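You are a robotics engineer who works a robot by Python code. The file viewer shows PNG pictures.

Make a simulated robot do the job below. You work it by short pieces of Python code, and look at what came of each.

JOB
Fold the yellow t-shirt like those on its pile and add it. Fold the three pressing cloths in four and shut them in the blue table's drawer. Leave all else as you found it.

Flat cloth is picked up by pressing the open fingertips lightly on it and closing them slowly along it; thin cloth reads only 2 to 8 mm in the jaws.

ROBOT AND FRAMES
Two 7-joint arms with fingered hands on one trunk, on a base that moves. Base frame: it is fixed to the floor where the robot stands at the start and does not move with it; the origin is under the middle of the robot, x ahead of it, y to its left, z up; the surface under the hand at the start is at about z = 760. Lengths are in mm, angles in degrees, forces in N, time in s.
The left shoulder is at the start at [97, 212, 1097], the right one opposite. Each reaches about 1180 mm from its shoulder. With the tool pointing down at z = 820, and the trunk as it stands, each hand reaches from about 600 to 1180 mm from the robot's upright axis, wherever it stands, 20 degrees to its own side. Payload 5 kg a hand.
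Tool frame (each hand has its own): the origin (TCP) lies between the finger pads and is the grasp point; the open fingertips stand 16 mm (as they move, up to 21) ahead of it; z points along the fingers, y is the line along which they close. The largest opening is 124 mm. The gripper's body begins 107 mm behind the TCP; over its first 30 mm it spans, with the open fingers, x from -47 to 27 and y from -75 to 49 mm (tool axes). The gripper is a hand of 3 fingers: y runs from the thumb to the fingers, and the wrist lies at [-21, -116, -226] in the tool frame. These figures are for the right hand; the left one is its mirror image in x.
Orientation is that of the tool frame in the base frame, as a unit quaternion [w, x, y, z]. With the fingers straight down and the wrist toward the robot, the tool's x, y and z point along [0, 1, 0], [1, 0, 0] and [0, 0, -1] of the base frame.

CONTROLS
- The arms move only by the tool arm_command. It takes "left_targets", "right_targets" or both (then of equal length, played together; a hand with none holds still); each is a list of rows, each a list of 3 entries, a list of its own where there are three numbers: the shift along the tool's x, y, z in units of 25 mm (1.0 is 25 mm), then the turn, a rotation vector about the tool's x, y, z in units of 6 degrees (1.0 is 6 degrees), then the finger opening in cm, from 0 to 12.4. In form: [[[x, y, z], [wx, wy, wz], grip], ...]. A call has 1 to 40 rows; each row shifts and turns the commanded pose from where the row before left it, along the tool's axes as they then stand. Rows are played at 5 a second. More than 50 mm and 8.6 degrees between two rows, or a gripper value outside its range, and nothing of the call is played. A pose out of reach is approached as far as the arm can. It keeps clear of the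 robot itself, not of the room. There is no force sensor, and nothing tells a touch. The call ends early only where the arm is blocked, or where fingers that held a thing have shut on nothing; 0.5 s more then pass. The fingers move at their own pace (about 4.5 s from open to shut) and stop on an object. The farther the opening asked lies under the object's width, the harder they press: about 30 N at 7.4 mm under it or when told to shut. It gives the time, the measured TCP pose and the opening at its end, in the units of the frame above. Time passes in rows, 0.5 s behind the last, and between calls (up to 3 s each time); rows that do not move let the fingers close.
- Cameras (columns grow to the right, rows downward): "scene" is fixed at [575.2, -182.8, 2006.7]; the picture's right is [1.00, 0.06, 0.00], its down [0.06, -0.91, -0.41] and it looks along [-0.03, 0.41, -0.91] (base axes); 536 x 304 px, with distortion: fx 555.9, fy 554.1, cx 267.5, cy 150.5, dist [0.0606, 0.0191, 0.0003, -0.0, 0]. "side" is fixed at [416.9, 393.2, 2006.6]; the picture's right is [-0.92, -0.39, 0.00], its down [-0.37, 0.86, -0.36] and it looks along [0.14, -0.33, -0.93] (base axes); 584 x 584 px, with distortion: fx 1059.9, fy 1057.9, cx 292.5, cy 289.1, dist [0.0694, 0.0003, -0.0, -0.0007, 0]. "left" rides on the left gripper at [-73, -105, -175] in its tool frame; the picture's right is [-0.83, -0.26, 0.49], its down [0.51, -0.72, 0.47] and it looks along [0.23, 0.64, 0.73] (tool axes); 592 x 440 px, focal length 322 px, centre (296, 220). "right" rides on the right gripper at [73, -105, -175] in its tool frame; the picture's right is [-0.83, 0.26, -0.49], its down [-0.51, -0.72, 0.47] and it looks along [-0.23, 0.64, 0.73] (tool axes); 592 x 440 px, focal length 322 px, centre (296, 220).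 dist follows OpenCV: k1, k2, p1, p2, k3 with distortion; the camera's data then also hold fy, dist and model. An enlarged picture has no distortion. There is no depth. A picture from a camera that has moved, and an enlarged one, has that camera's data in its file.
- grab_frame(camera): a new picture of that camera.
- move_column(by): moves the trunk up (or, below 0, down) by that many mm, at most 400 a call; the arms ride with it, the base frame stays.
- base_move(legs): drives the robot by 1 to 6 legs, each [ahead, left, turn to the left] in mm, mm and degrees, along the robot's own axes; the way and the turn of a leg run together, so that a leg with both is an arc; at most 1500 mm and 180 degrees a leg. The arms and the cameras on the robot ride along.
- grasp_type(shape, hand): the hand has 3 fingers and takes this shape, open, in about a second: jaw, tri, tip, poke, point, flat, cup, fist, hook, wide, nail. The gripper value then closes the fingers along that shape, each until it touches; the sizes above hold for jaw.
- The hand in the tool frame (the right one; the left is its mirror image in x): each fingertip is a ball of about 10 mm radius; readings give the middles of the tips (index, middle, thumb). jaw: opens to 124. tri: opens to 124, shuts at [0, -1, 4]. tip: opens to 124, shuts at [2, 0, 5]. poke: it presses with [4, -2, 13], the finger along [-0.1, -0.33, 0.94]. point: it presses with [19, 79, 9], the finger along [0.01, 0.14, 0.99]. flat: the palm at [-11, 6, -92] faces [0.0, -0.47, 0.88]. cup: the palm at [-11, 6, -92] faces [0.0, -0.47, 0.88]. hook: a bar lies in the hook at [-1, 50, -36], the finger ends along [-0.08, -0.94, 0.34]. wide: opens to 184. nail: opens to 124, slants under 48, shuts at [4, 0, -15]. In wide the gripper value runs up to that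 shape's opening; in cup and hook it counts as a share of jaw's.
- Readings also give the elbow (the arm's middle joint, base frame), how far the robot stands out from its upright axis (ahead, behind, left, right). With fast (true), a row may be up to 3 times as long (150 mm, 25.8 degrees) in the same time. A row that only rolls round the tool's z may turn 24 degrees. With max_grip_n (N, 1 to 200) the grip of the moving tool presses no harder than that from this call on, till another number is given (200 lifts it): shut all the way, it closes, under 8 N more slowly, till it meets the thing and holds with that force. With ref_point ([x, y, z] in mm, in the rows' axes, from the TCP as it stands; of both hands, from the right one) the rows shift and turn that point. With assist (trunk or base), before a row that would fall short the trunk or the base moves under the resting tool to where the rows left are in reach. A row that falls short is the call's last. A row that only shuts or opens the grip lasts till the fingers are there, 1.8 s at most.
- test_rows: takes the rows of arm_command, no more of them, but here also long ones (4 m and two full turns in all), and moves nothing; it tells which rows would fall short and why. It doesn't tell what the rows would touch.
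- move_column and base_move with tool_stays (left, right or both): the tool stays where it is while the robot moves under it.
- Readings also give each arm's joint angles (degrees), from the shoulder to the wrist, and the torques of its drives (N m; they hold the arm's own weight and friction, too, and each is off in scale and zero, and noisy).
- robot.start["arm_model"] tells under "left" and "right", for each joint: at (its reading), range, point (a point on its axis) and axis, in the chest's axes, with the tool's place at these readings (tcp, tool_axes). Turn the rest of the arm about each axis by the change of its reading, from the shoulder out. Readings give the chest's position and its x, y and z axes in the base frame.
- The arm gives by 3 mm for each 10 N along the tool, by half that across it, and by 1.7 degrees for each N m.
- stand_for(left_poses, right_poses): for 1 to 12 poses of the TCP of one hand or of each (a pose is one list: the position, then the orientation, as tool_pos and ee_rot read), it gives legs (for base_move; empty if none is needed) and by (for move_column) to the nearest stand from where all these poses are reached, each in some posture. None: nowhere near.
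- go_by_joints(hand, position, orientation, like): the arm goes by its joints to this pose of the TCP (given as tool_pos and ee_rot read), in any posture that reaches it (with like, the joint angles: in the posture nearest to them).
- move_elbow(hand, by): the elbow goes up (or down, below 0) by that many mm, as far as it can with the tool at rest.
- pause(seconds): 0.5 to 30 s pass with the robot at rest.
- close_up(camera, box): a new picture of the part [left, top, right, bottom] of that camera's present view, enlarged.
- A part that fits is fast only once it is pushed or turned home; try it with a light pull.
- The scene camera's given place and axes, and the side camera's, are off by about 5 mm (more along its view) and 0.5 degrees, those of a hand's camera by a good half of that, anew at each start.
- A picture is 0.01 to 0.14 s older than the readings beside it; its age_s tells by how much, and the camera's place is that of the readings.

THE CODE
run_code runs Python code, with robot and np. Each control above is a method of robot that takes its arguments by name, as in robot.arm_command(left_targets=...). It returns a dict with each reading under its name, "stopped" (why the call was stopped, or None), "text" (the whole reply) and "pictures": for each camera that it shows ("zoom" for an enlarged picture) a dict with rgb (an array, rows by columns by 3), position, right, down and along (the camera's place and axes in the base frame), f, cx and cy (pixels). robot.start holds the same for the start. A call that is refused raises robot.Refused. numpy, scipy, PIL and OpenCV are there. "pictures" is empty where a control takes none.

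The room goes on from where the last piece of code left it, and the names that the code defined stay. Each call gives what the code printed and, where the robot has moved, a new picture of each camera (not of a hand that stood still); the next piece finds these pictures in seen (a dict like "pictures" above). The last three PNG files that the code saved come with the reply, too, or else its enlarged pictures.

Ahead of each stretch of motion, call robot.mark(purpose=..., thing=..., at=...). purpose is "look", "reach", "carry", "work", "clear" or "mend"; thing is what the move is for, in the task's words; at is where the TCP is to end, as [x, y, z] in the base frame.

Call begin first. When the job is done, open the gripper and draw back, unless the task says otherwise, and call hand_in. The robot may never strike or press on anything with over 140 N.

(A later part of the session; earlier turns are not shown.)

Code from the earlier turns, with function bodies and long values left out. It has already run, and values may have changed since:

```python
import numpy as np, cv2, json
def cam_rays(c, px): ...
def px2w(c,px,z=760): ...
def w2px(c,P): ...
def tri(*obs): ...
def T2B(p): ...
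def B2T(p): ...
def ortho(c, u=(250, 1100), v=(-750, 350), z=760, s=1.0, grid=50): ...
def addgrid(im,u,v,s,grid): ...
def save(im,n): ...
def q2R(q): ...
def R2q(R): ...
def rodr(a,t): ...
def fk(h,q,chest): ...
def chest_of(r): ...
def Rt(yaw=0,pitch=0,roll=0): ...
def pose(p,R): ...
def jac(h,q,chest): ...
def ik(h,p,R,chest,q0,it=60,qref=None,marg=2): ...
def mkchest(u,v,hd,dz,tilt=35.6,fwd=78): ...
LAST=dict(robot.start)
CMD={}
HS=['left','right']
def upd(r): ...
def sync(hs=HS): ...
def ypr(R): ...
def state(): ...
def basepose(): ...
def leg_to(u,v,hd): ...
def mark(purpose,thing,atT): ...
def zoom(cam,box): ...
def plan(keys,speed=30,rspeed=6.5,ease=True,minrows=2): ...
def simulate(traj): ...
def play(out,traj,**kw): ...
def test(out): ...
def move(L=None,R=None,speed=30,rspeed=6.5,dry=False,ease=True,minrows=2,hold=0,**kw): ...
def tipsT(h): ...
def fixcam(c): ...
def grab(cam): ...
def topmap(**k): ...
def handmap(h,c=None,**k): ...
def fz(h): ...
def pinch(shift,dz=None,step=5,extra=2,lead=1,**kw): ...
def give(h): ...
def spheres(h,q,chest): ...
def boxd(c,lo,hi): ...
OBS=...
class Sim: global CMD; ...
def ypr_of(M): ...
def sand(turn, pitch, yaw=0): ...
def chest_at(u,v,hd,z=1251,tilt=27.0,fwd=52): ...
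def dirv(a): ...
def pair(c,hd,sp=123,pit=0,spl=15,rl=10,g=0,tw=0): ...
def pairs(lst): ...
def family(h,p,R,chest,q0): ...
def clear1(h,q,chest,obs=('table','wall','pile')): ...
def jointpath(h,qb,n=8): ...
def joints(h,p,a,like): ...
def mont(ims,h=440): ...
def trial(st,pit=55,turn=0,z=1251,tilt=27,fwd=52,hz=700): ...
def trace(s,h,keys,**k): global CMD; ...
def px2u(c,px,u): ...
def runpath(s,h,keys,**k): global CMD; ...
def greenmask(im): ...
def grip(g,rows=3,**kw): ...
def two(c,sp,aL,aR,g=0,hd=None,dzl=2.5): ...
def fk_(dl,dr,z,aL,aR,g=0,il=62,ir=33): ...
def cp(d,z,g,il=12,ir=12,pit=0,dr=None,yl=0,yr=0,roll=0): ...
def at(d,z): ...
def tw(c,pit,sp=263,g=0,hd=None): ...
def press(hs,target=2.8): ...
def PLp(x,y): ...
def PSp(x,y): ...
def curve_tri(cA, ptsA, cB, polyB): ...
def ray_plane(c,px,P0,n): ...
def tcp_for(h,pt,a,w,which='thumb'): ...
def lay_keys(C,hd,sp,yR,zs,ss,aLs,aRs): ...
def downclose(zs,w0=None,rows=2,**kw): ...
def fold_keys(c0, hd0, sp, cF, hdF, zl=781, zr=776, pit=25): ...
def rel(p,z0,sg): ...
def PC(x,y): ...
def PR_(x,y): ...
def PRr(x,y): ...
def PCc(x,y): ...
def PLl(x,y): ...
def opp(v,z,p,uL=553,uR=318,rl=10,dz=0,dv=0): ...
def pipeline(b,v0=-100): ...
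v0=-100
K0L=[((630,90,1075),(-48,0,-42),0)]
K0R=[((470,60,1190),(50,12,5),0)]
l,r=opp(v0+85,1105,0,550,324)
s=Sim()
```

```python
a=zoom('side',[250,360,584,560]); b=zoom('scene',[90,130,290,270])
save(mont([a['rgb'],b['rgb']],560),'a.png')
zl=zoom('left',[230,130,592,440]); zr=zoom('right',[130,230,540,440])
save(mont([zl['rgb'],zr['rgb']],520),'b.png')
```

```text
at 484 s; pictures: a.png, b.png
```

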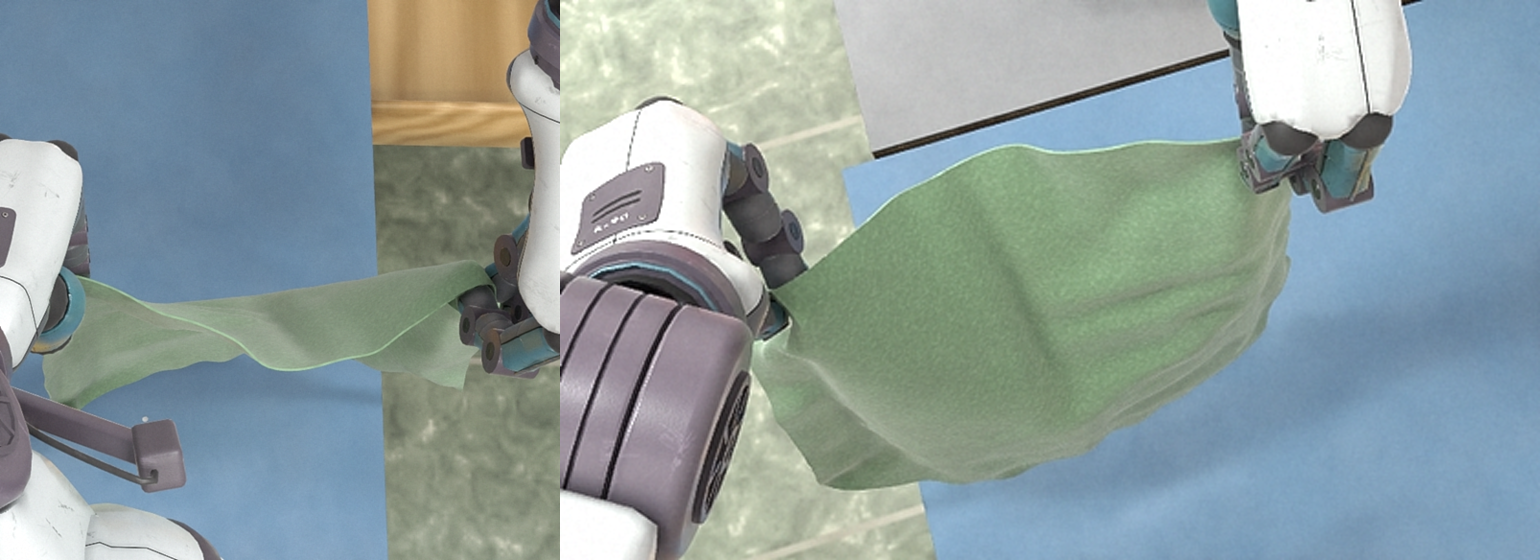

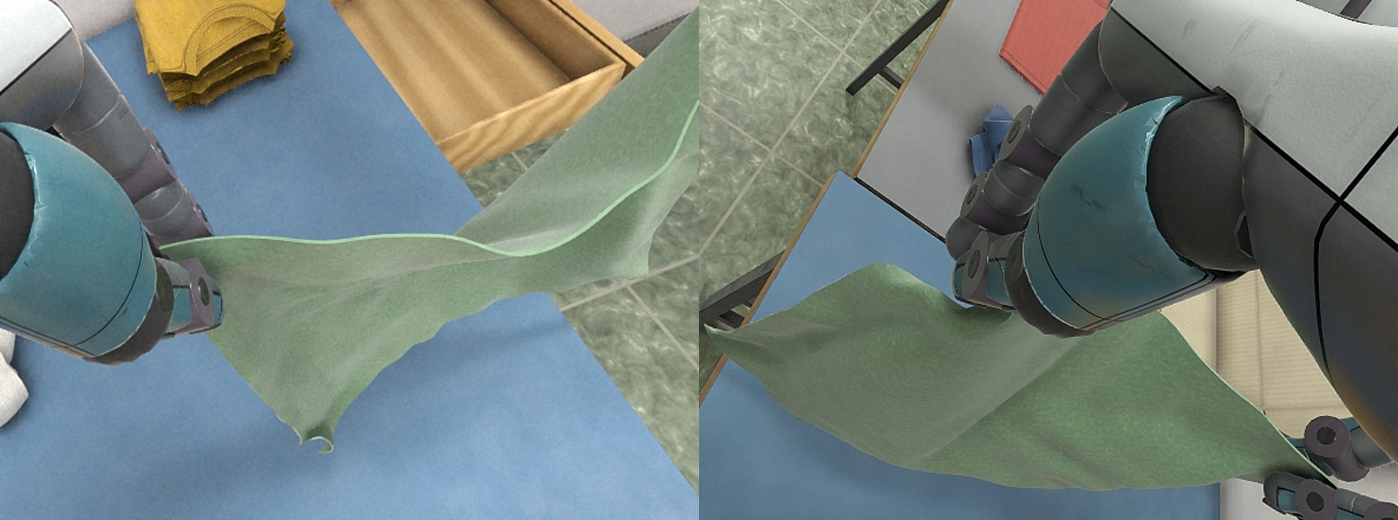

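```python
def P(c,h,x,y,x0=0):
    k=c['rgb'].shape[0]/h; return [(x-x0)*k,y*k]
A=fixcam(a);B=fixcam(b)
w1=int(a['rgb'].shape[1]*560/a['rgb'].shape[0]); w2=int(zl['rgb'].shape[1]*520/zl['rgb'].shape[0]); print(w1,w2)
X,e=tri((A,P(a,560,463,387)),(zl,P(zl,520,648,275)),(B,P(b,560,820,485,w1))); print('near low',B2T(X),e)
X,e=tri((A,P(a,560,75,410)),(zl,P(zl,520,325,450))); print('far low',B2T(X),e)
pts=[(200,238),(300,240),(400,237),(460,240),(500,254),(560,237),(620,195),(680,130)]
res=curve_tri(zl,[P(zl,520,*p) for p in pts],A,[P(a,560,*p) for p in [(85,278),(130,297),(200,330),(250,362),(300,370),(370,355),(420,320),(460,288),(490,275)]])
for r_ in res: print(r_)
Pp=np.array([r_[0] for r_ in res]); print(np.linalg.norm(np.diff(Pp,axis=0),axis=1).sum())
```

```text
560 699
near low [289.3 -12.9 830.3] [3.0, 2.9, 1.4]
far low [541.1  40.6 998. ] [3.3, 3.3]
(array([ 538.3,   -2.9, 1140.1]), [0.4, 0.4])
(array([ 509.1,    5.6, 1127.3]), [0.2, 0.2])
(array([ 481. ,   18.3, 1127.6]), [0.2, 0.2])
(array([ 467.1,   27.6, 1130.8]), [0.2, 0.2])
(array([ 455.7,   30.8, 1116.4]), [0.1, 0.1])
(array([ 253.5, -120.2,  653. ]), [0.0, 0.0])
(array([ 438.3,   43.1, 1158. ]), [0.0, 0.0])
(array([ 443.6,   50.8, 1196.6]), [0.0, 0.0])
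1228.8380108318427
at 484 s; pictures: none, as the robot has not moved
```

```python
UL,UR=562,322
KL,KR=pairs([opp(v0+v,z,p,UL,UR) for v,z,p in [(70,1055,0),(34,1022,2),(-30,985,4),(-96,950,6),(-148,920,8),(-186,898,8)]])
s=Sim(); s.move(L=KL,R=KR,name='drag')
mark('work','green pressing cloth',KL[-1][0])
move(L=KL,R=KR,speed=26); state()
print([ (h,(np.array(LAST[h+'_fingertips']))) for h in HS])
save(topmap(u=(230,680),v=(-420,100),s=2,grid=50),'c.png')
```

```text
drag 14 rows | r-wall:40(elbow,13)
     left err 0.2 lim (np.float64(17.0), 6) q [ 90.   1. -43.  46.  77. -73. -45.] elb [ 285.  148. 1058.]
     right err 0.3 lim (np.float64(28.0), 4) q [ 119.   58. -107.  107.  110.  -53.  -69.] elb [ -72. -580. 1251.]
left T [ 561.1 -285.9  897.7] ypr [-90.2   7.8 -10.1] err [-0.9  0.1 -0.3] w 0.0 elb [ 285.7  146.9 1050.9] tipz [883.8 882.2 882.5]
    q [ 89.9   1.  -41.7  46.7  75.9 -74.4 -44.5] tq [53.9 -0.5 11.3  9.8  1.   0.7  0.2]
right T [ 321.8 -285.7  898.3] ypr [90.1 -8.1 -9.9] err [-0.2  0.3  0.3] w 0.0 elb [ -72.  -581.6 1244.9] tipz [880.  885.  885.7]
    q [ 119.1   58.2 -105.9  107.3  109.8  -53.8  -68.3] tq [37.2 -1.7 17.3 -0.3  0.8  0.8  0.1]
[('left', array([[ -4.1,   7.3,   5.7],
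       [ 14.9,  -0.5,   2.9],
       [  3.3, -10.4,   3.3]])), ('right', array([[  8.7,   6.9,   6. ],
       [-15.4,   2.7,   5.7],
       [ -0.5,  -6.3,   3.7]]))]
at 488 s; pictures: scene, right, left, side, c.png
```

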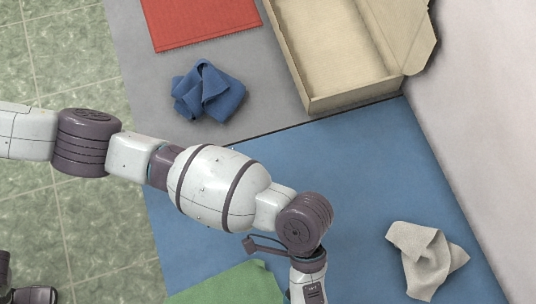

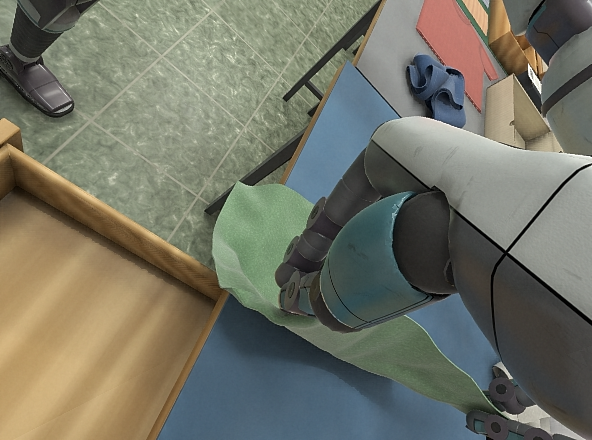

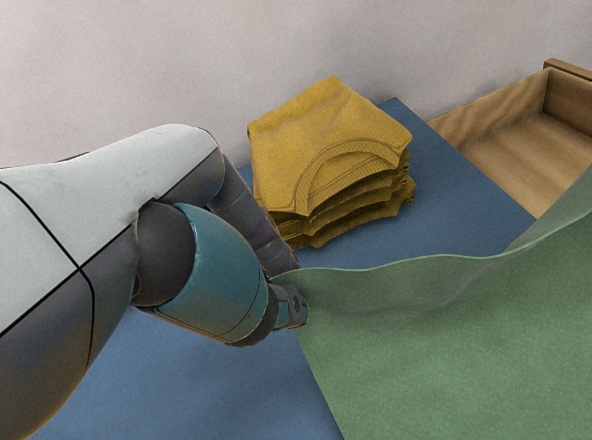

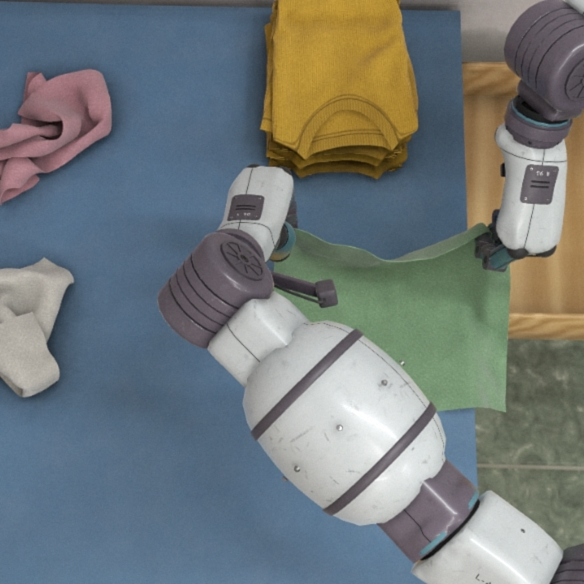

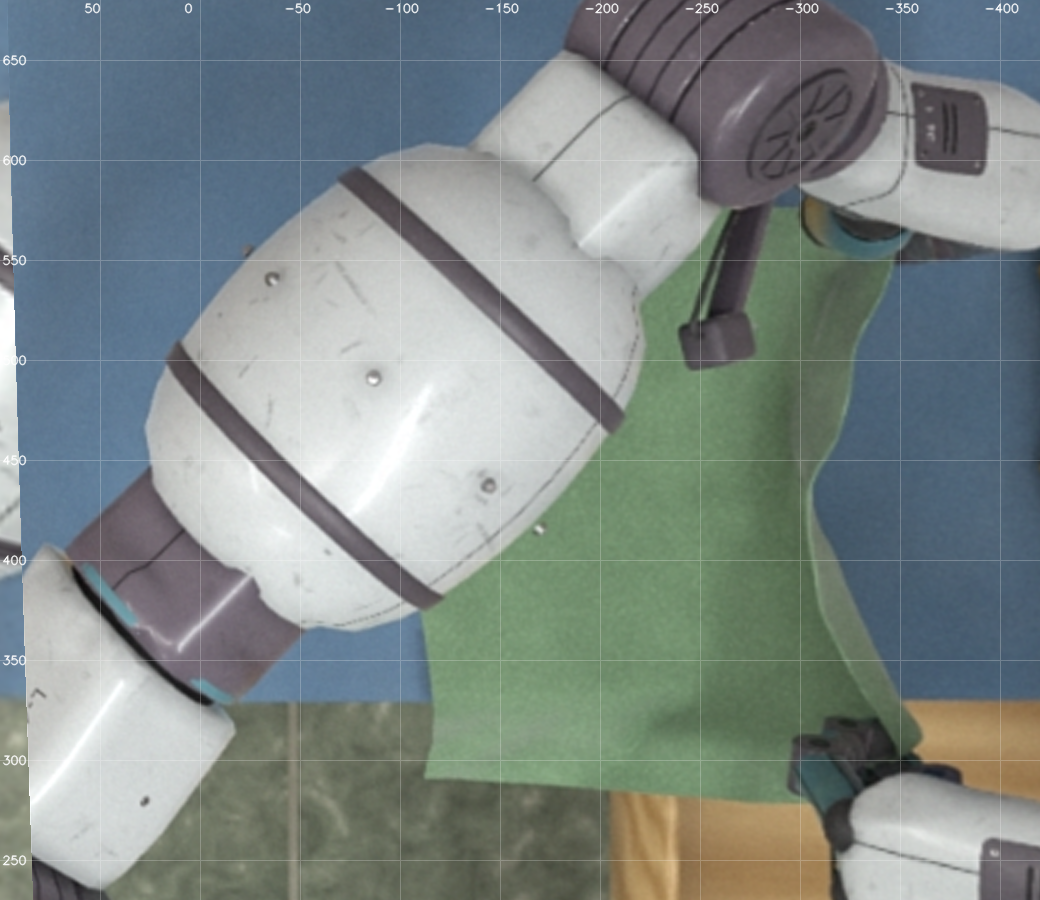

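```python
b=zoom('scene',[150,230,310,304]); B=fixcam(b)
save(ortho(B,(280,650),(-260,0),763,3,20),'a.png'); save(mont([b['rgb']],560),'b.png')
zr=zoom('right',[180,160,400,340]); save(mont([zr['rgb']],560),'c.png')
```

```text
at 488 s; pictures: a.png, b.png, c.png
```

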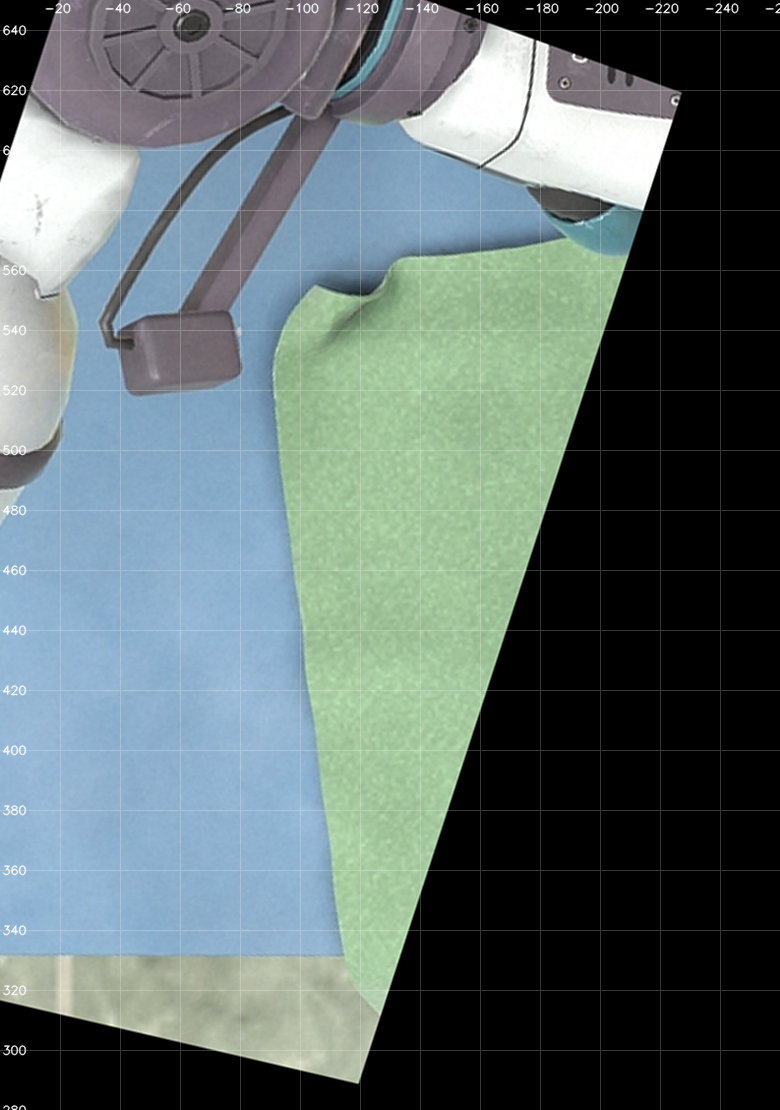

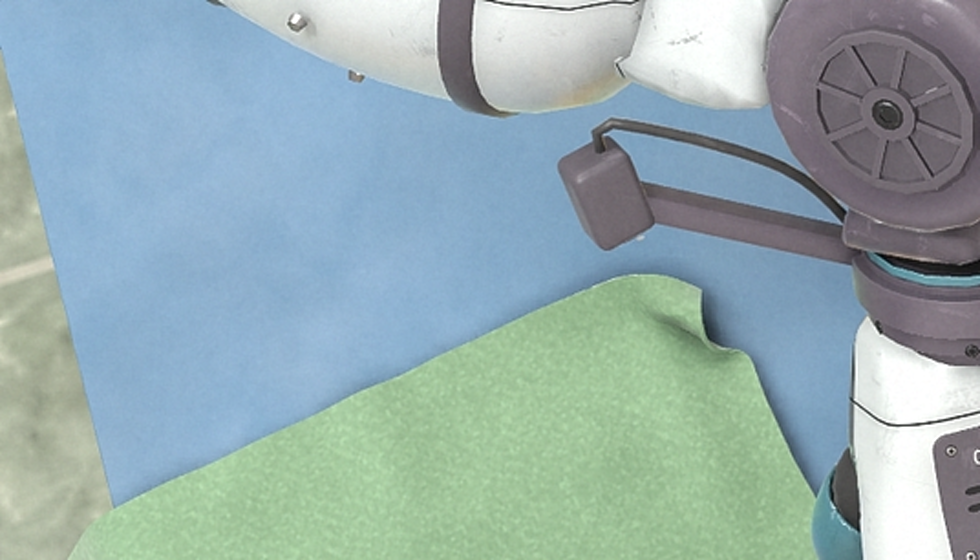

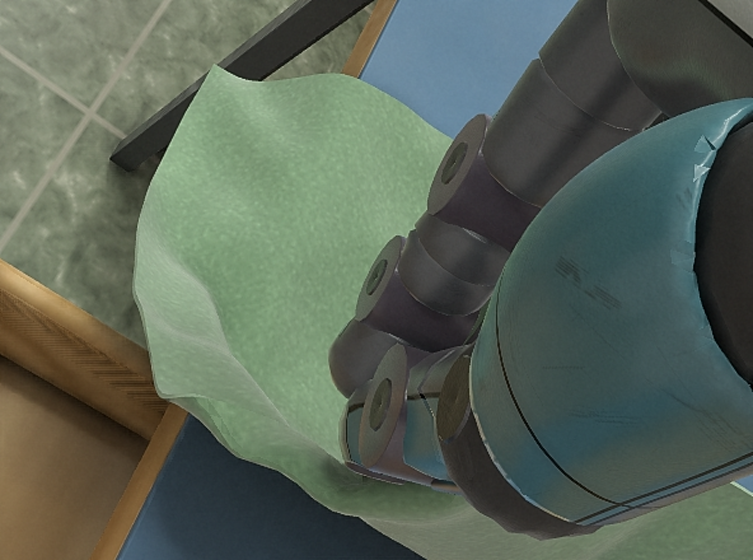

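```python
def oppk(M,th,d,z,p,sp,rl=10,dz=0,thk=None,g=0,sh=0):
    # M: midpoint of lower edge, th: its direction; d: offset along its normal (+ = toward +v)
    t=np.radians(th); n=np.array([-np.sin(t),np.cos(t)]); c=np.array(M)+d*n+sh*np.array([np.cos(t),np.sin(t)])
    k=th if thk is None else thk; e=np.array([np.cos(np.radians(k)),np.sin(np.radians(k))])
    return (list(c+e*sp/2)+[z+dz],(-90+k,p,-rl),g),(list(c-e*sp/2)+[z-dz],(90+k,-p,-rl),g)
M=(419,-104); th=7.3
K2L,K2R=pairs([oppk(M,th,d,z,p,sp,dz=2,thk=k) for d,z,p,sp,k in [(-170,886,8,241,2.5),(-136,878,9,242,5),(-98,862,12,244,7),(-58,832,17,245,7.3),(-33,803,22,246,7.3),(-17,786,25,246,7.3)]])
for l,r in zip(K2L,K2R): print(np.round(l[0]),np.round(r[0]))
s=Sim(); s.move(L=K2L,R=K2R,name='over')
mark('work','green pressing cloth',K2L[-1][0])
move(L=K2L,R=K2R,speed=24); state()
save(topmap(u=(230,680),v=(-350,50),s=2,grid=50),'c.png')
```

```text
[ 561. -267.  888.] [ 320. -278.  884.]
[ 557. -228.  880.] [ 316. -249.  876.]
[ 553. -186.  864.] [ 310. -216.  860.]
[ 548. -146.  834.] [ 305. -177.  830.]
[ 545. -121.  805.] [ 301. -152.  801.]
[ 543. -105.  788.] [ 299. -136.  784.]
over 9 rows | l-bluecloth:44(fore,8), r-wall:40(elbow,0)
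     left err 0.3 lim (np.float64(26.0), 2) q [ 64.  20. -30.  73.  85. -63. -51.] elb [194. 338. 900.]
     right err 0.2 lim (np.float64(30.0), 4) q [ 117.   37. -117.  114.   76.  -50.  -33.] elb [  73. -493. 1226.]
left T [ 542.8 -104.7  788.1] ypr [-82.7  24.9 -10.2] err [-0.4  0.5  0.1] w 0.0 elb [195.4 339.8 900.1] tipz [776.8 772.7 770.3]
    q [ 64.4  20.1 -30.   72.8  85.7 -62.5 -50.7] tq [43.7  5.9 11.7 10.5  1.3  0.7  0.2]
right T [ 298.5 -136.1  784.1] ypr [ 97.  -24.8 -10.1] err [-0.6  0.4  0.1] w 0.0 elb [  69.7 -495.  1222. ] tipz [764.4 770.6 773.5]
    q [ 116.3   37.9 -116.1  114.4   75.7  -50.5  -32.8] tq [39.6 -0.2 15.3  1.6  0.3  0.8  0. ]
at 491 s; pictures: scene, right, left, side, c.png
```

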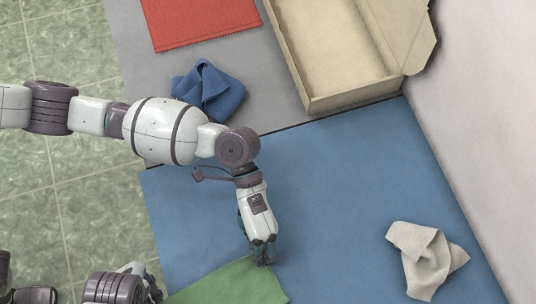

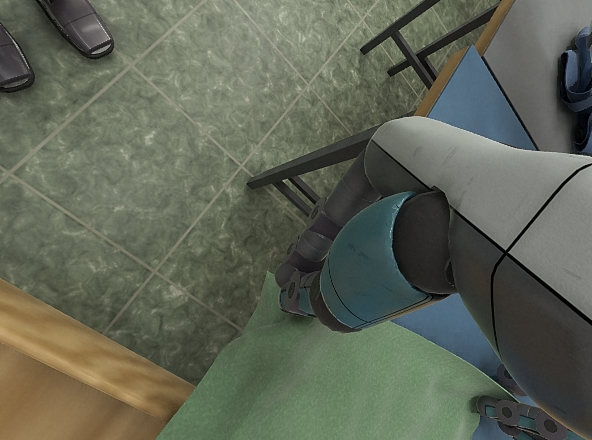

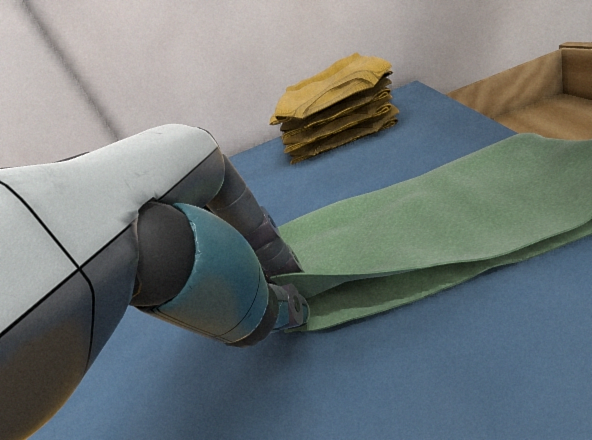

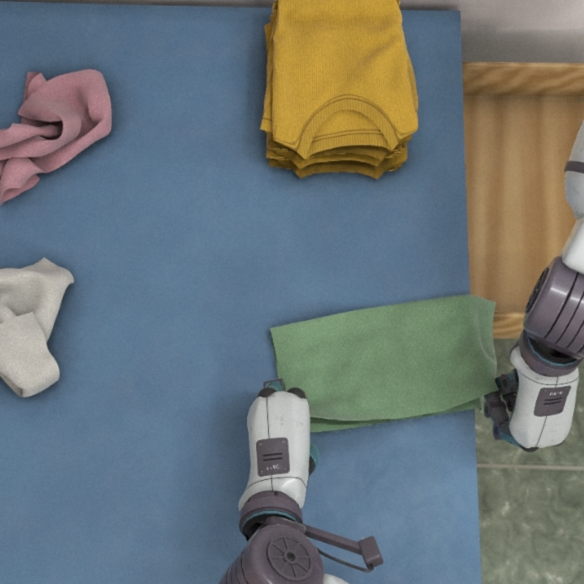

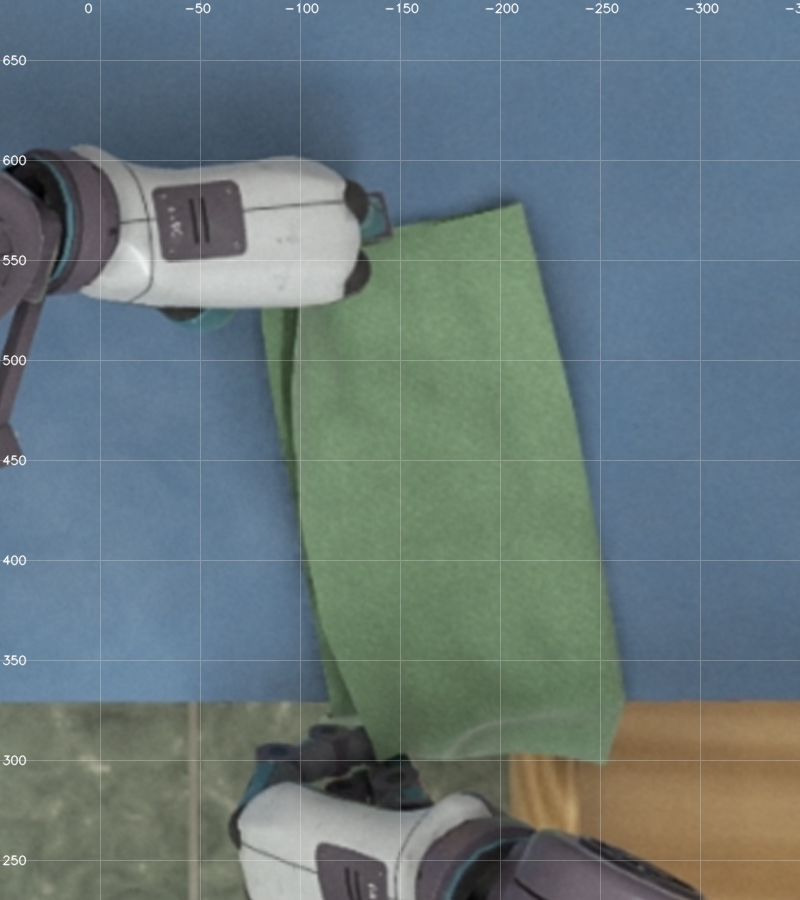

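```python
a=zoom('side',[260,270,540,470]); b=zoom('scene',[130,230,310,304])
save(mont([a['rgb'],b['rgb']],560),'a.png')
zl=zoom('left',[230,200,450,380]); zr=zoom('right',[200,220,540,440])
save(mont([zl['rgb'],zr['rgb']],520),'b.png')
save(ortho(fixcam(b),(280,650),(-260,0),763,2.5,20),'c.png')
```

```text
at 491 s; pictures: a.png, b.png, c.png
```

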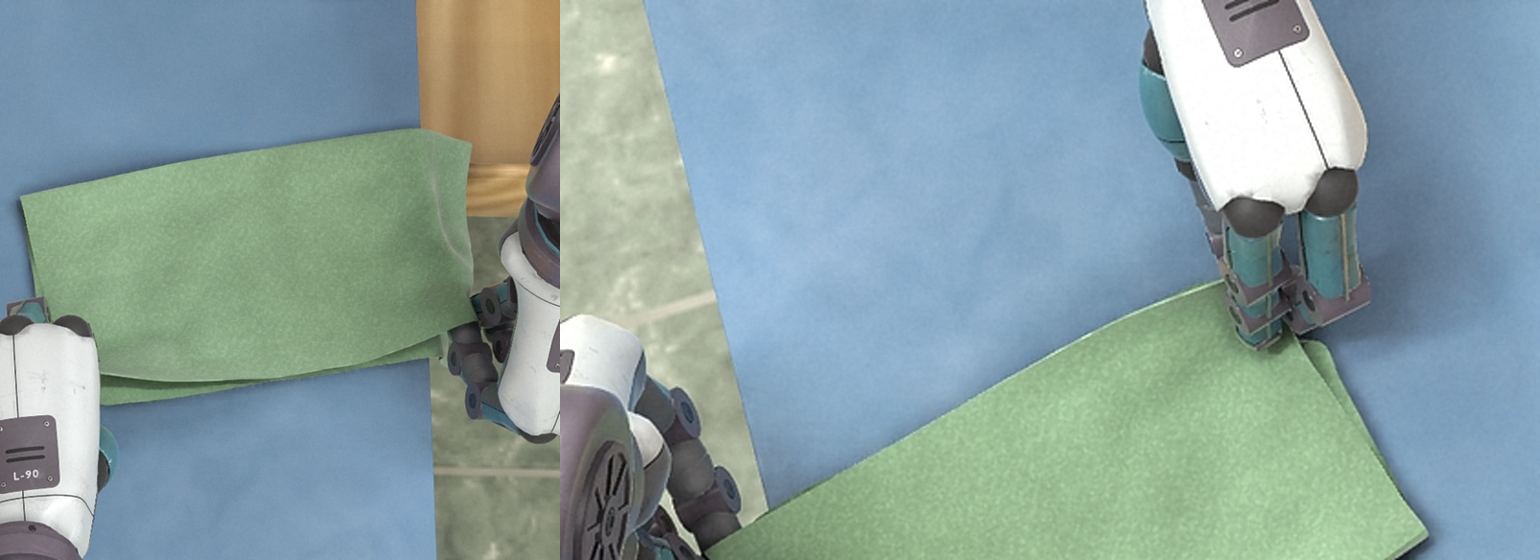

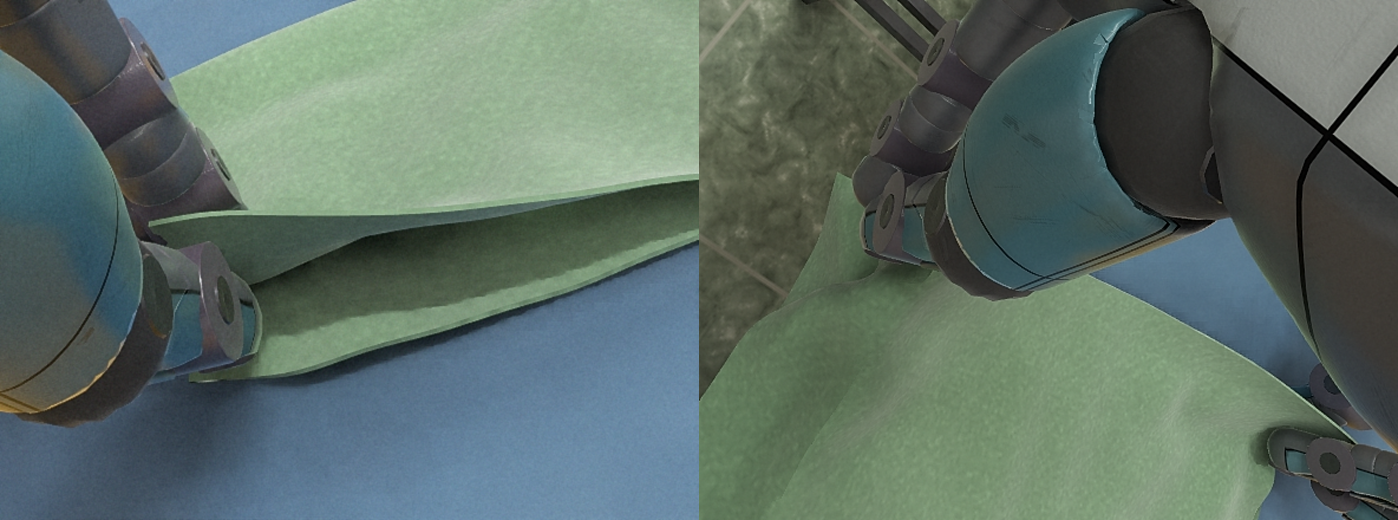

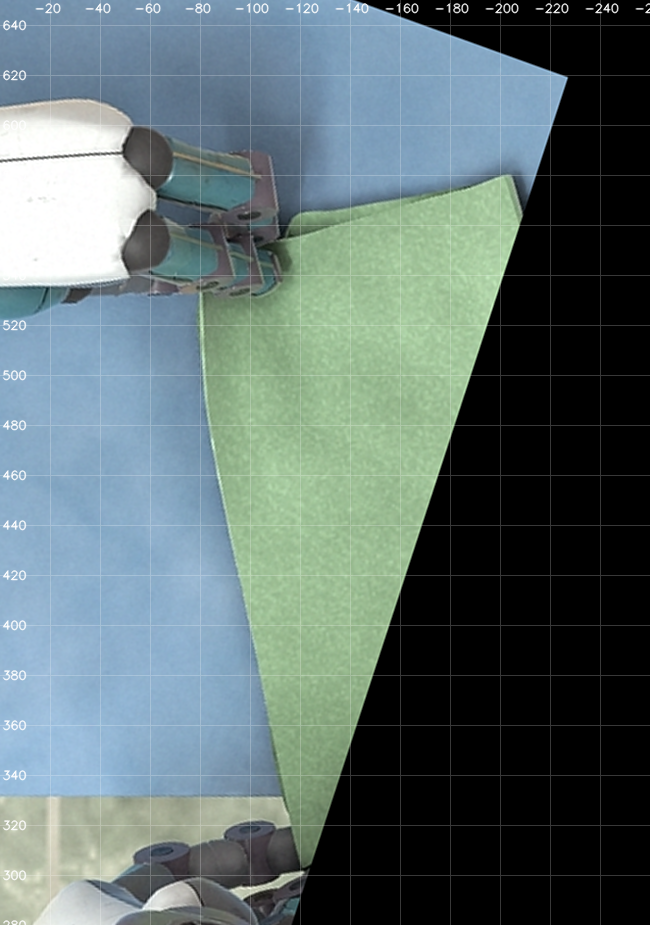

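```python
th=9; M=(419,-100)
l1,r1=oppk(M,th,20,788,14,250,rl=8,dz=2,g=22)
RL=[l1,([520,-55,850],(-62,14,-8),30)]; RR=[r1,([280,-100,850],(72,0,-4),30)]
vv=-192; tn,pt=22,42
EL=[([370,-80,860],sand(12,25,-20),30),([245,vv+50,790],sand(tn,pt,8),36)]
ER=[([260,-190,860],sand(-12,20,36),30),([255,vv-50,790],sand(-tn,pt,8),36)]
s=Sim(); s.move(L=RL,R=RR,name='release'); s.move(L=EL,R=ER,name='edge')
s=Sim(); s.move(L=RL+EL,R=RR+ER,name='all')
print(LAST.keys())
```

```text
release 8 rows | l-bluecloth:51(fore,0)
     left err 0.0 lim (np.float64(45.0), 2) q [ 62.  29. -33.  96.  61. -61. -11.] elb [184. 416. 911.]
     right err 0.0 lim (np.float64(24.0), 4) q [ 115.   49. -110.  120.   87.  -36.  -21.] elb [  -2. -547. 1220.]
edge 13 rows | r-wall:13(elbow,7), L-R:56(cam/cam,12)
     left err 0.1 lim (np.float64(15.0), 4) q [  9.  -2. -40. 118. -75. -46.  76.] elb [-262.  269.  780.]
     right err 0.2 lim (np.float64(21.0), 4) q [ 22.  62. -32. 118.  46.   6.  17.] elb [-340. -534.  997.]
all 20 rows | l-bluecloth:51(fore,0), r-wall:13(elbow,14), L-R:56(cam/cam,19)
     left err 0.1 lim (np.float64(15.0), 4) q [  9.  -2. -40. 118. -75. -47.  76.] elb [-260.  270.  779.]
     right err 0.2 lim (np.float64(21.0), 4) q [ 22.  62. -32. 118.  46.   6.  17.] elb [-340. -534.  997.]
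dict_keys(['stopped', 'text', 'clock', 'left_tool_pos', 'left_ee_rot', 'left_width', 'left_shape', 'left_fingertips', 'left_joint angles', 'left_joint torques', 'left_elbow', 'right_tool_pos', 'right_ee_rot', 'right_width', 'right_shape', 'right_fingertips', 'right_joint angles', 'right_joint torques', 'right_elbow', 'trunk travel left (down, up)', 'robot x, y, heading', 'stands out', 'chest position', 'chest axes', 'pictures', 'arm_model', "left joints allow a turn about the tool's z of", "right joints allow a turn about the tool's z of", 'stopped in row 12 (left hand)', 'stopped in row 2 (left hand)', 'stopped in row 3 (left hand)', 'stopped in row 4 (right hand)', 'stopped in row 2 (right hand)'])
at 491 s; pictures: none, as the robot has not moved
```

```python
mark('clear','green pressing cloth',RL[-1][0])
grip({'left':22,'right':22},rows=2)
move(L=RL,R=RR,speed=[14,30]); state()
a=zoom('side',[260,270,540,470])
save(ortho(fixcam(a),(250,620),(-300,-40),763,2.6,20),'c.png')
```

```text
left T [519.9 -54.6 850.3] ypr [-62.2  13.8  -8. ] err [-0.1  0.4  0.3] w 28.5 elb [184.1 416.4 913. ] tipz [841.9 839.3 830.2]
    q [ 62.4  29.5 -33.   95.6  61.7 -61.3 -11.4] tq [40.   7.9 15.2  9.3  0.6  1.4  0.2]
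right T [279.6 -99.2 849.9] ypr [72.  -0.1 -4. ] err [-0.4  0.8 -0.1] w 28.8 elb [  -2.7 -547.6 1217.1] tipz [833.9 836.3 835.6]
    q [ 114.7   48.8 -109.6  119.6   86.6  -35.9  -20.7] tq [36.7 -0.8 16.2  1.9  0.6  1.6  0.1]
at 495 s; pictures: scene, right, left, side, c.png
```

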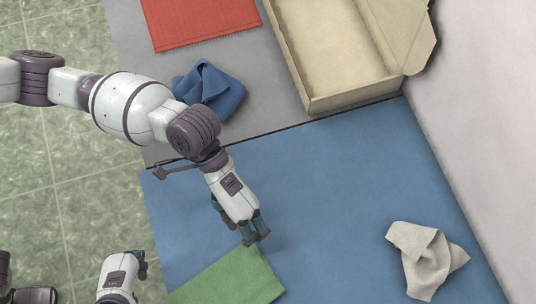

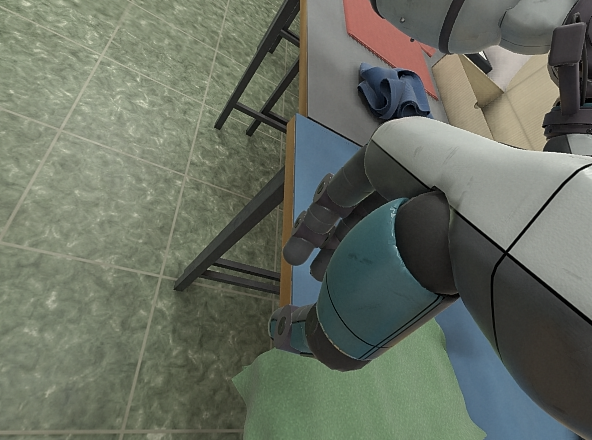

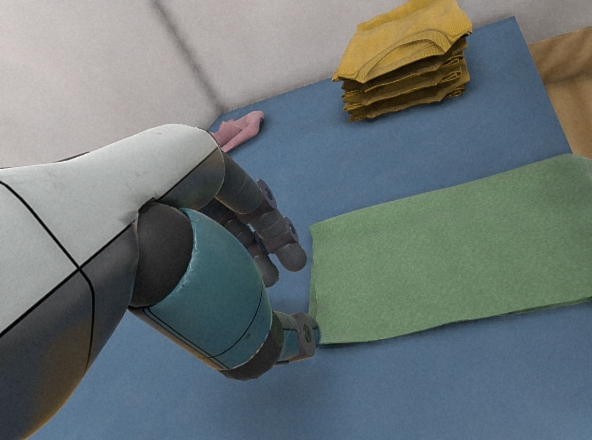

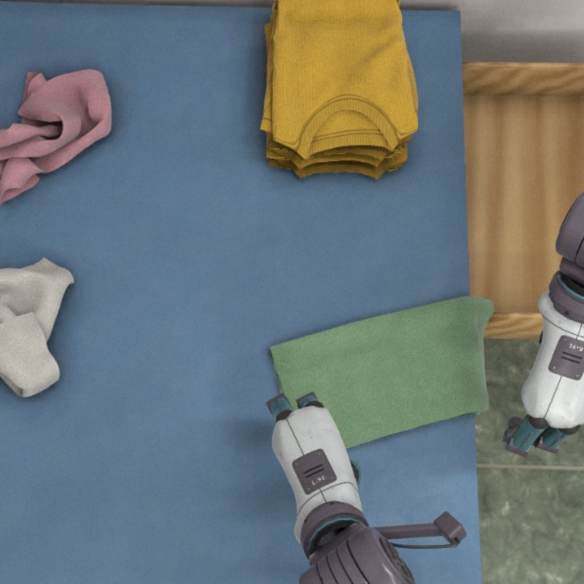

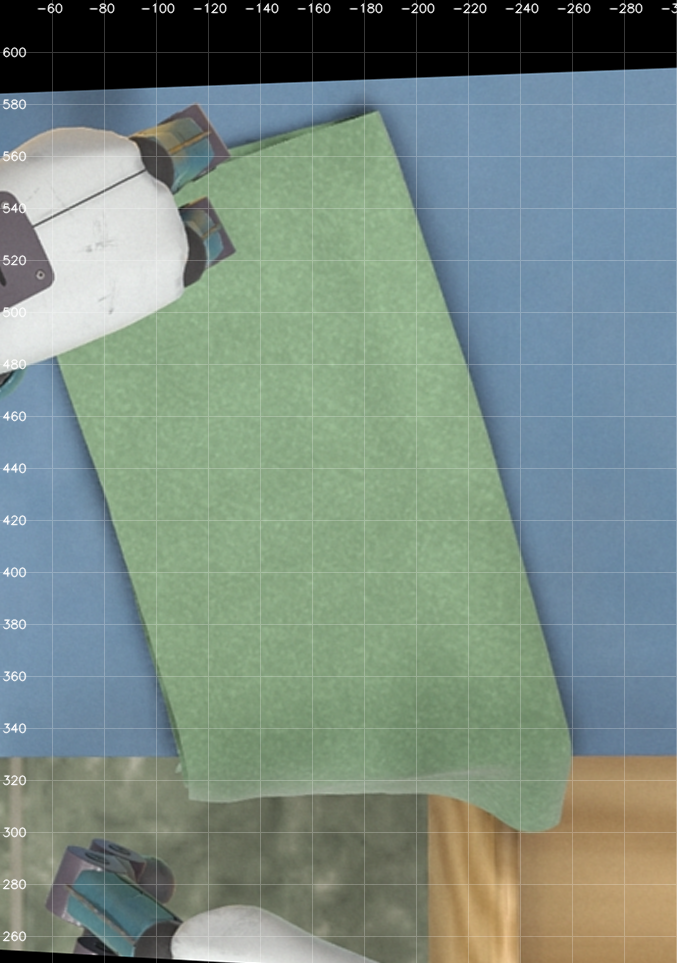

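```python
def rigid(p,c0,c1,dth,t):
    a=np.radians(dth*t); Rm=np.array([[np.cos(a),-np.sin(a)],[np.sin(a),np.cos(a)]])
    return np.array(c0)+(np.array(c1)-c0)*t+Rm@(np.array(p)-c0)
c0=np.array([557,-116.]); c1=np.array([582,-90.]); dth=-16.5
pL=(495,-134); pR=(360,-174); yL,yR=-62,72
DL=[([500,-125,800],(yL,0,-4),64),(list(pL)+[784],(yL,-1,-4),64)]; DR=[([350,-165,800],(yR,0,0),64),(list(pR)+[779],(yR,-1,0),64)]
def slide(zL,zR):
    return [(list(rigid(pL,c0,c1,dth,t))+[zL],(yL+dth*t,-1,-4),64) for t in (0.5,1)],[(list(rigid(pR,c0,c1,dth,t))+[zR],(yR+dth*t,-1,0),64) for t in (0.5,1)]
SL,SR=slide(778,773); print(SL,SR)
vc=-90
for b in [None,(-330,150,-12),(-350,120,-10),(-350,170,-15),(-300,170,-20)]:
    print('=====',b)
    s=Sim(); s.move(L=DL,R=DR,name='down'); s.move(L=SL,R=SR,name='slide')
    s.move(L=[([505,-80,840],(-65,8,-4),64)],R=[([360,-110,835],(45,8,0),64)],name='up')
    if b: s.rebase(chest_at(*b)); print([B2T(s.cmd[h][0]).round() for h in HS])
    s.move(L=[([360,vc+80,850],sand(12,28,-20),64),([270,vc+50,780],sand(20,50),64),([330,vc+50,753],sand(20,50),64)],R=[([290,vc-60,850],sand(-12,28,20),64),([270,vc-50,780],sand(-20,50),64),([330,vc-50,753],sand(-20,50),64)],name='edge')
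```

```text
[([np.float64(505.55874682133924), np.float64(-111.91718239930094), 778], (-70.25, -1, -4), 64), ([np.float64(517.4409002335015), np.float64(-89.64980385598427), 778], (-78.5, -1, -4), 64)] [([np.float64(366.2161047210366), np.float64(-132.13173390327856), 773], (63.75, -1, 0), 64), ([np.float64(376.6396222381385), np.float64(-89.66052171568244), 773], (55.5, -1, 0), 64)]
===== None
down 6 rows | 
     left err 0.2 lim (np.float64(43.0), 2) q [ 69.  20. -44.  87.  49. -70.  -5.] elb [215. 329. 919.]
     right err 0.1 lim (np.float64(27.0), 4) q [ 108.   45. -106.   99.  107.  -40.  -48.] elb [  16. -531. 1174.]
slide 5 rows | 
     left err 0.2 lim (np.float64(44.0), 2) q [ 72.  23. -44.  80.  65. -71. -28.] elb [231. 347. 940.]
     right err 0.0 lim (np.float64(33.0), 3) q [ 112.   38. -114.  103.   81.  -29.   -3.] elb [  69. -493. 1196.]
up 4 rows | 
     left err 0.3 lim (np.float64(45.0), 6) q [ 66.  28. -38.  95.  57. -66. -10.] elb [203. 394. 923.]
     right err 0.3 lim (np.float64(30.0), 4) q [ 111.   48. -109.  114.   62.  -27.   20.] elb [   1. -543. 1198.]
edge 16 rows | l-table:49(hand,15), r-table:49(hand,15), r-wall:33(elbow,6), r-drawer:9(wrist,15), L-R:42(cam/cam,15)
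     left err 0.2 lim (np.float64(11.0), 4) q [  3.  -9. -13. 116. -65.  -9.  64.] elb [-305.  238.  796.]
     right err 0.2 lim (np.float64(16.0), 4) q [ 20.  33. -28. 112. -55.  -4.  93.] elb [-322. -370.  833.]
===== (-330, 150, -12)
down 6 rows | 
     left err 0.2 lim (np.float64(43.0), 2) q [ 69.  20. -44.  87.  49. -70.  -5.] elb [215. 329. 919.]
     right err 0.1 lim (np.float64(27.0), 4) q [ 108.   45. -106.   99.  107.  -40.  -48.] elb [  16. -531. 1174.]
slide 5 rows | 
     left err 0.2 lim (np.float64(44.0), 2) q [ 72.  23. -44.  80.  65. -71. -28.] elb [231. 347. 940.]
     right err 0.0 lim (np.float64(33.0), 3) q [ 112.   38. -114.  103.   81.  -29.   -3.] elb [  69. -493. 1196.]
up 4 rows | 
     left err 0.3 lim (np.float64(45.0), 6) q [ 66.  28. -38.  95.  57. -66. -10.] elb [203. 394. 923.]
     right err 0.3 lim (np.float64(30.0), 4) q [ 111.   48. -109.  114.   62.  -27.   20.] elb [   1. -543. 1198.]
[array([439.,  21., 838.]), array([296., -17., 833.])]
edge 15 rows | l-table:49(hand,14), r-table:49(hand,14), r-drawer:9(wrist,14), L-R:42(cam/cam,14)
     left err 0.2 lim (np.float64(14.0), 2) q [ 16.  -9. -19. 105. -66. -15.  66.] elb [-289.  269.  773.]
     right err 0.2 lim (np.float64(26.0), 4) q [ 27.  35. -24. 104. -20.   1.  64.] elb [-331. -334.  841.]
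===== (-350, 120, -10)
down 6 rows | 
     left err 0.2 lim (np.float64(43.0), 2) q [ 69.  20. -44.  87.  49. -70.  -5.] elb [215. 329. 919.]
     right err 0.1 lim (np.float64(27.0), 4) q [ 108.   45. -106.   99.  107.  -40.  -48.] elb [  16. -531. 1174.]
slide 5 rows | 
     left err 0.2 lim (np.float64(44.0), 2) q [ 72.  23. -44.  80.  65. -71. -28.] elb [231. 347. 940.]
     right err 0.0 lim (np.float64(33.0), 3) q [ 112.   38. -114.  103.   81.  -29.   -3.] elb [  69. -493. 1196.]
up 4 rows | 
     left err 0.3 lim (np.float64(45.0), 6) q [ 66.  28. -38.  95.  57. -66. -10.] elb [203. 394. 923.]
     right err 0.3 lim (np.float64(30.0), 4) q [ 111.   48. -109.  114.   62.  -27.   20.] elb [   1. -543. 1198.]
[array([423.,  18., 838.]), array([281., -25., 833.])]
edge 15 rows | l-table:49(hand,14), r-table:49(hand,14), r-drawer:9(wrist,14), L-R:43(cam/cam,13)
     left err 0.3 lim (np.float64(14.0), 2) q [ 17.  -9. -17. 105. -53. -12.  55.] elb [-302.  243.  771.]
     right err 0.2 lim (np.float64(26.0), 4) q [ 27.  33. -24. 104. -32.  -1.  74.] elb [-328. -349.  832.]
===== (-350, 170, -15)
down 6 rows | 
     left err 0.2 lim (np.float64(43.0), 2) q [ 69.  20. -44.  87.  49. -70.  -5.] elb [215. 329. 919.]
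     right err 0.1 lim (np.float64(27.0), 4) q [ 108.   45. -106.   99.  107.  -40.  -48.] elb [  16. -531. 1174.]
slide 5 rows | 
     left err 0.2 lim (np.float64(44.0), 2) q [ 72.  23. -44.  80.  65. -71. -28.] elb [231. 347. 940.]
     right err 0.0 lim (np.float64(33.0), 3) q [ 112.   38. -114.  103.   81.  -29.   -3.] elb [  69. -493. 1196.]
up 4 rows | 
     left err 0.3 lim (np.float64(45.0), 6) q [ 66.  28. -38.  95.  57. -66. -10.] elb [203. 394. 923.]
     right err 0.3 lim (np.float64(30.0), 4) q [ 111.   48. -109.  114.   62.  -27.   20.] elb [   1. -543. 1198.]
[array([411.,   1., 838.]), array([266., -30., 833.])]
edge 16 rows | l-table:49(hand,15), r-table:49(hand,15), r-drawer:9(wrist,15), L-R:43(cam/cam,14)
     left err 0.3 lim (np.float64(14.0), 2) q [ 19.  -8. -18. 103. -69. -17.  70.] elb [-279.  287.  770.]
     right err 0.3 lim (np.float64(31.0), 4) q [ 34.  36. -30.  99.  -1.   2.  48.] elb [-332. -328.  849.]
===== (-300, 170, -20)
down 6 rows | 
     left err 0.2 lim (np.float64(43.0), 2) q [ 69.  20. -44.  87.  49. -70.  -5.] elb [215. 329. 919.]
     right err 0.1 lim (np.float64(27.0), 4) q [ 108.   45. -106.   99.  107.  -40.  -48.] elb [  16. -531. 1174.]
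slide 5 rows | 
     left err 0.2 lim (np.float64(44.0), 2) q [ 72.  23. -44.  80.  65. -71. -28.] elb [231. 347. 940.]
     right err 0.0 lim (np.float64(33.0), 3) q [ 112.   38. -114.  103.   81.  -29.   -3.] elb [  69. -493. 1196.]
up 4 rows | 
     left err 0.3 lim (np.float64(45.0), 6) q [ 66.  28. -38.  95.  57. -66. -10.] elb [203. 394. 923.]
     right err 0.3 lim (np.float64(30.0), 4) q [ 111.   48. -109.  114.   62.  -27.   20.] elb [   1. -543. 1198.]
[array([443., -65., 838.]), array([296., -83., 833.])]
edge 17 rows | l-table:49(hand,16), r-table:49(hand,16), r-drawer:9(wrist,16), L-R:43(cam/cam,13)
     left err 0.3 lim (np.float64(18.0), 4) q [ 14.  -2. -21. 109. -76. -25.  80.] elb [-242.  339.  769.]
     right err 0.2 lim (np.float64(27.0), 4) q [ 33.  36. -34. 103.  -1.   2.  47.] elb [-331. -328.  850.]
at 495 s; pictures: none, as the robot has not moved
```

```python
for vc in (-50,):
  c1=np.array([582.,vc]); SL,SR=slide(778,773)
  for b in [None,(-340,130,-12)]:
    print('=====',vc,b)
    s=Sim(); s.move(L=DL,R=DR,name='down'); s.move(L=SL,R=SR,name='slide')
    s.move(L=[([505,vc+10,840],(-65,8,-4),64)],R=[([360,vc-20,835],(45,8,0),64)],name='up')
    if b: s.rebase(chest_at(*b)); print([B2T(s.cmd[h][0]).round() for h in HS])
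    s.move(L=[([360,vc+80,850],sand(12,28,-20),64),([275,vc+50,780],sand(20,48),64),([330,vc+50,753],sand(20,48),64)],R=[([290,vc-60,850],sand(-12,28,20),64),([275,vc-50,780],sand(-20,48),64),([330,vc-50,753],sand(-20,48),64)],name='edge')
    tn=20
    s.move(L=[([300,vc+50,780],sand(tn,45),0),([270,vc+50,850],sand(tn,25),0),([330,vc+50,875],sand(tn,0),0),([430,vc+50,790],sand(tn,-25),0)],R=[([300,vc-50,780],sand(-tn,45),0),([270,vc-50,850],sand(-tn,25),0),([330,vc-50,875],sand(-tn,0),0),([430,vc-50,790],sand(-tn,-25),0)],name='fold2')
```

```text
===== -50 None
down 6 rows | 
     left err 0.2 lim (np.float64(43.0), 2) q [ 69.  20. -44.  87.  49. -70.  -5.] elb [215. 329. 919.]
     right err 0.1 lim (np.float64(27.0), 4) q [ 108.   45. -106.   99.  107.  -40.  -48.] elb [  16. -531. 1174.]
slide 6 rows | 
     left err 0.3 lim (np.float64(43.0), 6) q [ 70.  27. -42.  83.  67. -72. -30.] elb [223. 379. 940.]
     right err 0.0 lim (np.float64(33.0), 3) q [ 112.   34. -114.  104.   76.  -29.    5.] elb [  91. -473. 1193.]
up 4 rows | 
     left err 0.3 lim (np.float64(44.0), 6) q [ 64.  31. -36.  97.  60. -66. -12.] elb [192. 426. 926.]
     right err 0.0 lim (np.float64(29.0), 4) q [ 110.   45. -107.  115.   56.  -30.   27.] elb [  24. -527. 1185.]
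edge 16 rows | l-table:49(hand,15), r-table:49(hand,15), r-wall:44(elbow,6), r-drawer:23(wrist,15), L-R:42(cam/cam,15)
     left err 0.2 lim (np.float64(9.0), 4) q [  3.  -4. -12. 119. -48. -12.  52.] elb [-305.  276.  794.]
     right err 0.3 lim (np.float64(14.0), 4) q [ 28.  39. -41. 114. -59. -16. 102.] elb [-283. -413.  855.]
fold2 15 rows | r-drawer:35(wrist,0), L-R:42(cam/cam,6)
     left err 0.2 lim (np.float64(2.0), 4) q [  46.   -2.   -2.  106.   10. -107.   32.] elb [ 44. 207. 803.]
     right err 0.2 lim (np.float64(8.0), 4) q [ 86.  33. -73.  91.  69. -70.  49.] elb [  50. -453. 1038.]
===== -50 (-340, 130, -12)
down 6 rows | 
     left err 0.2 lim (np.float64(43.0), 2) q [ 69.  20. -44.  87.  49. -70.  -5.] elb [215. 329. 919.]
     right err 0.1 lim (np.float64(27.0), 4) q [ 108.   45. -106.   99.  107.  -40.  -48.] elb [  16. -531. 1174.]
slide 6 rows | 
     left err 0.3 lim (np.float64(43.0), 6) q [ 70.  27. -42.  83.  67. -72. -30.] elb [223. 379. 940.]
     right err 0.0 lim (np.float64(33.0), 3) q [ 112.   34. -114.  104.   76.  -29.    5.] elb [  91. -473. 1193.]
up 4 rows | 
     left err 0.3 lim (np.float64(44.0), 6) q [ 64.  31. -36.  97.  60. -66. -12.] elb [192. 426. 926.]
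     right err 0.0 lim (np.float64(29.0), 4) q [ 110.   45. -107.  115.   56.  -30.   27.] elb [  24. -527. 1185.]
[array([427.,  41., 838.]), array([283.,   3., 833.])]
edge 15 rows | l-table:49(hand,14), r-table:49(hand,14), r-drawer:23(wrist,14), L-R:43(cam/cam,13)
     left err 0.3 lim (np.float64(18.0), 2) q [ 16.  -4. -16. 109. -45. -16.  51.] elb [-296.  291.  768.]
     right err 0.3 lim (np.float64(24.0), 4) q [ 31.  34. -31. 106. -37.  -7.  81.] elb [-314. -350.  838.]
fold2 15 rows | r-drawer:35(wrist,0), L-R:42(cam/cam,6)
     left err 0.1 lim (np.float64(14.0), 4) q [  57.   -5.   -5.   88.    9. -100.   32.] elb [ 25. 221. 847.]
     right err 0.2 lim (np.float64(18.0), 4) q [ 90.  32. -72.  77.  75. -68.  39.] elb [  13. -388. 1058.]
at 495 s; pictures: none, as the robot has not moved
```

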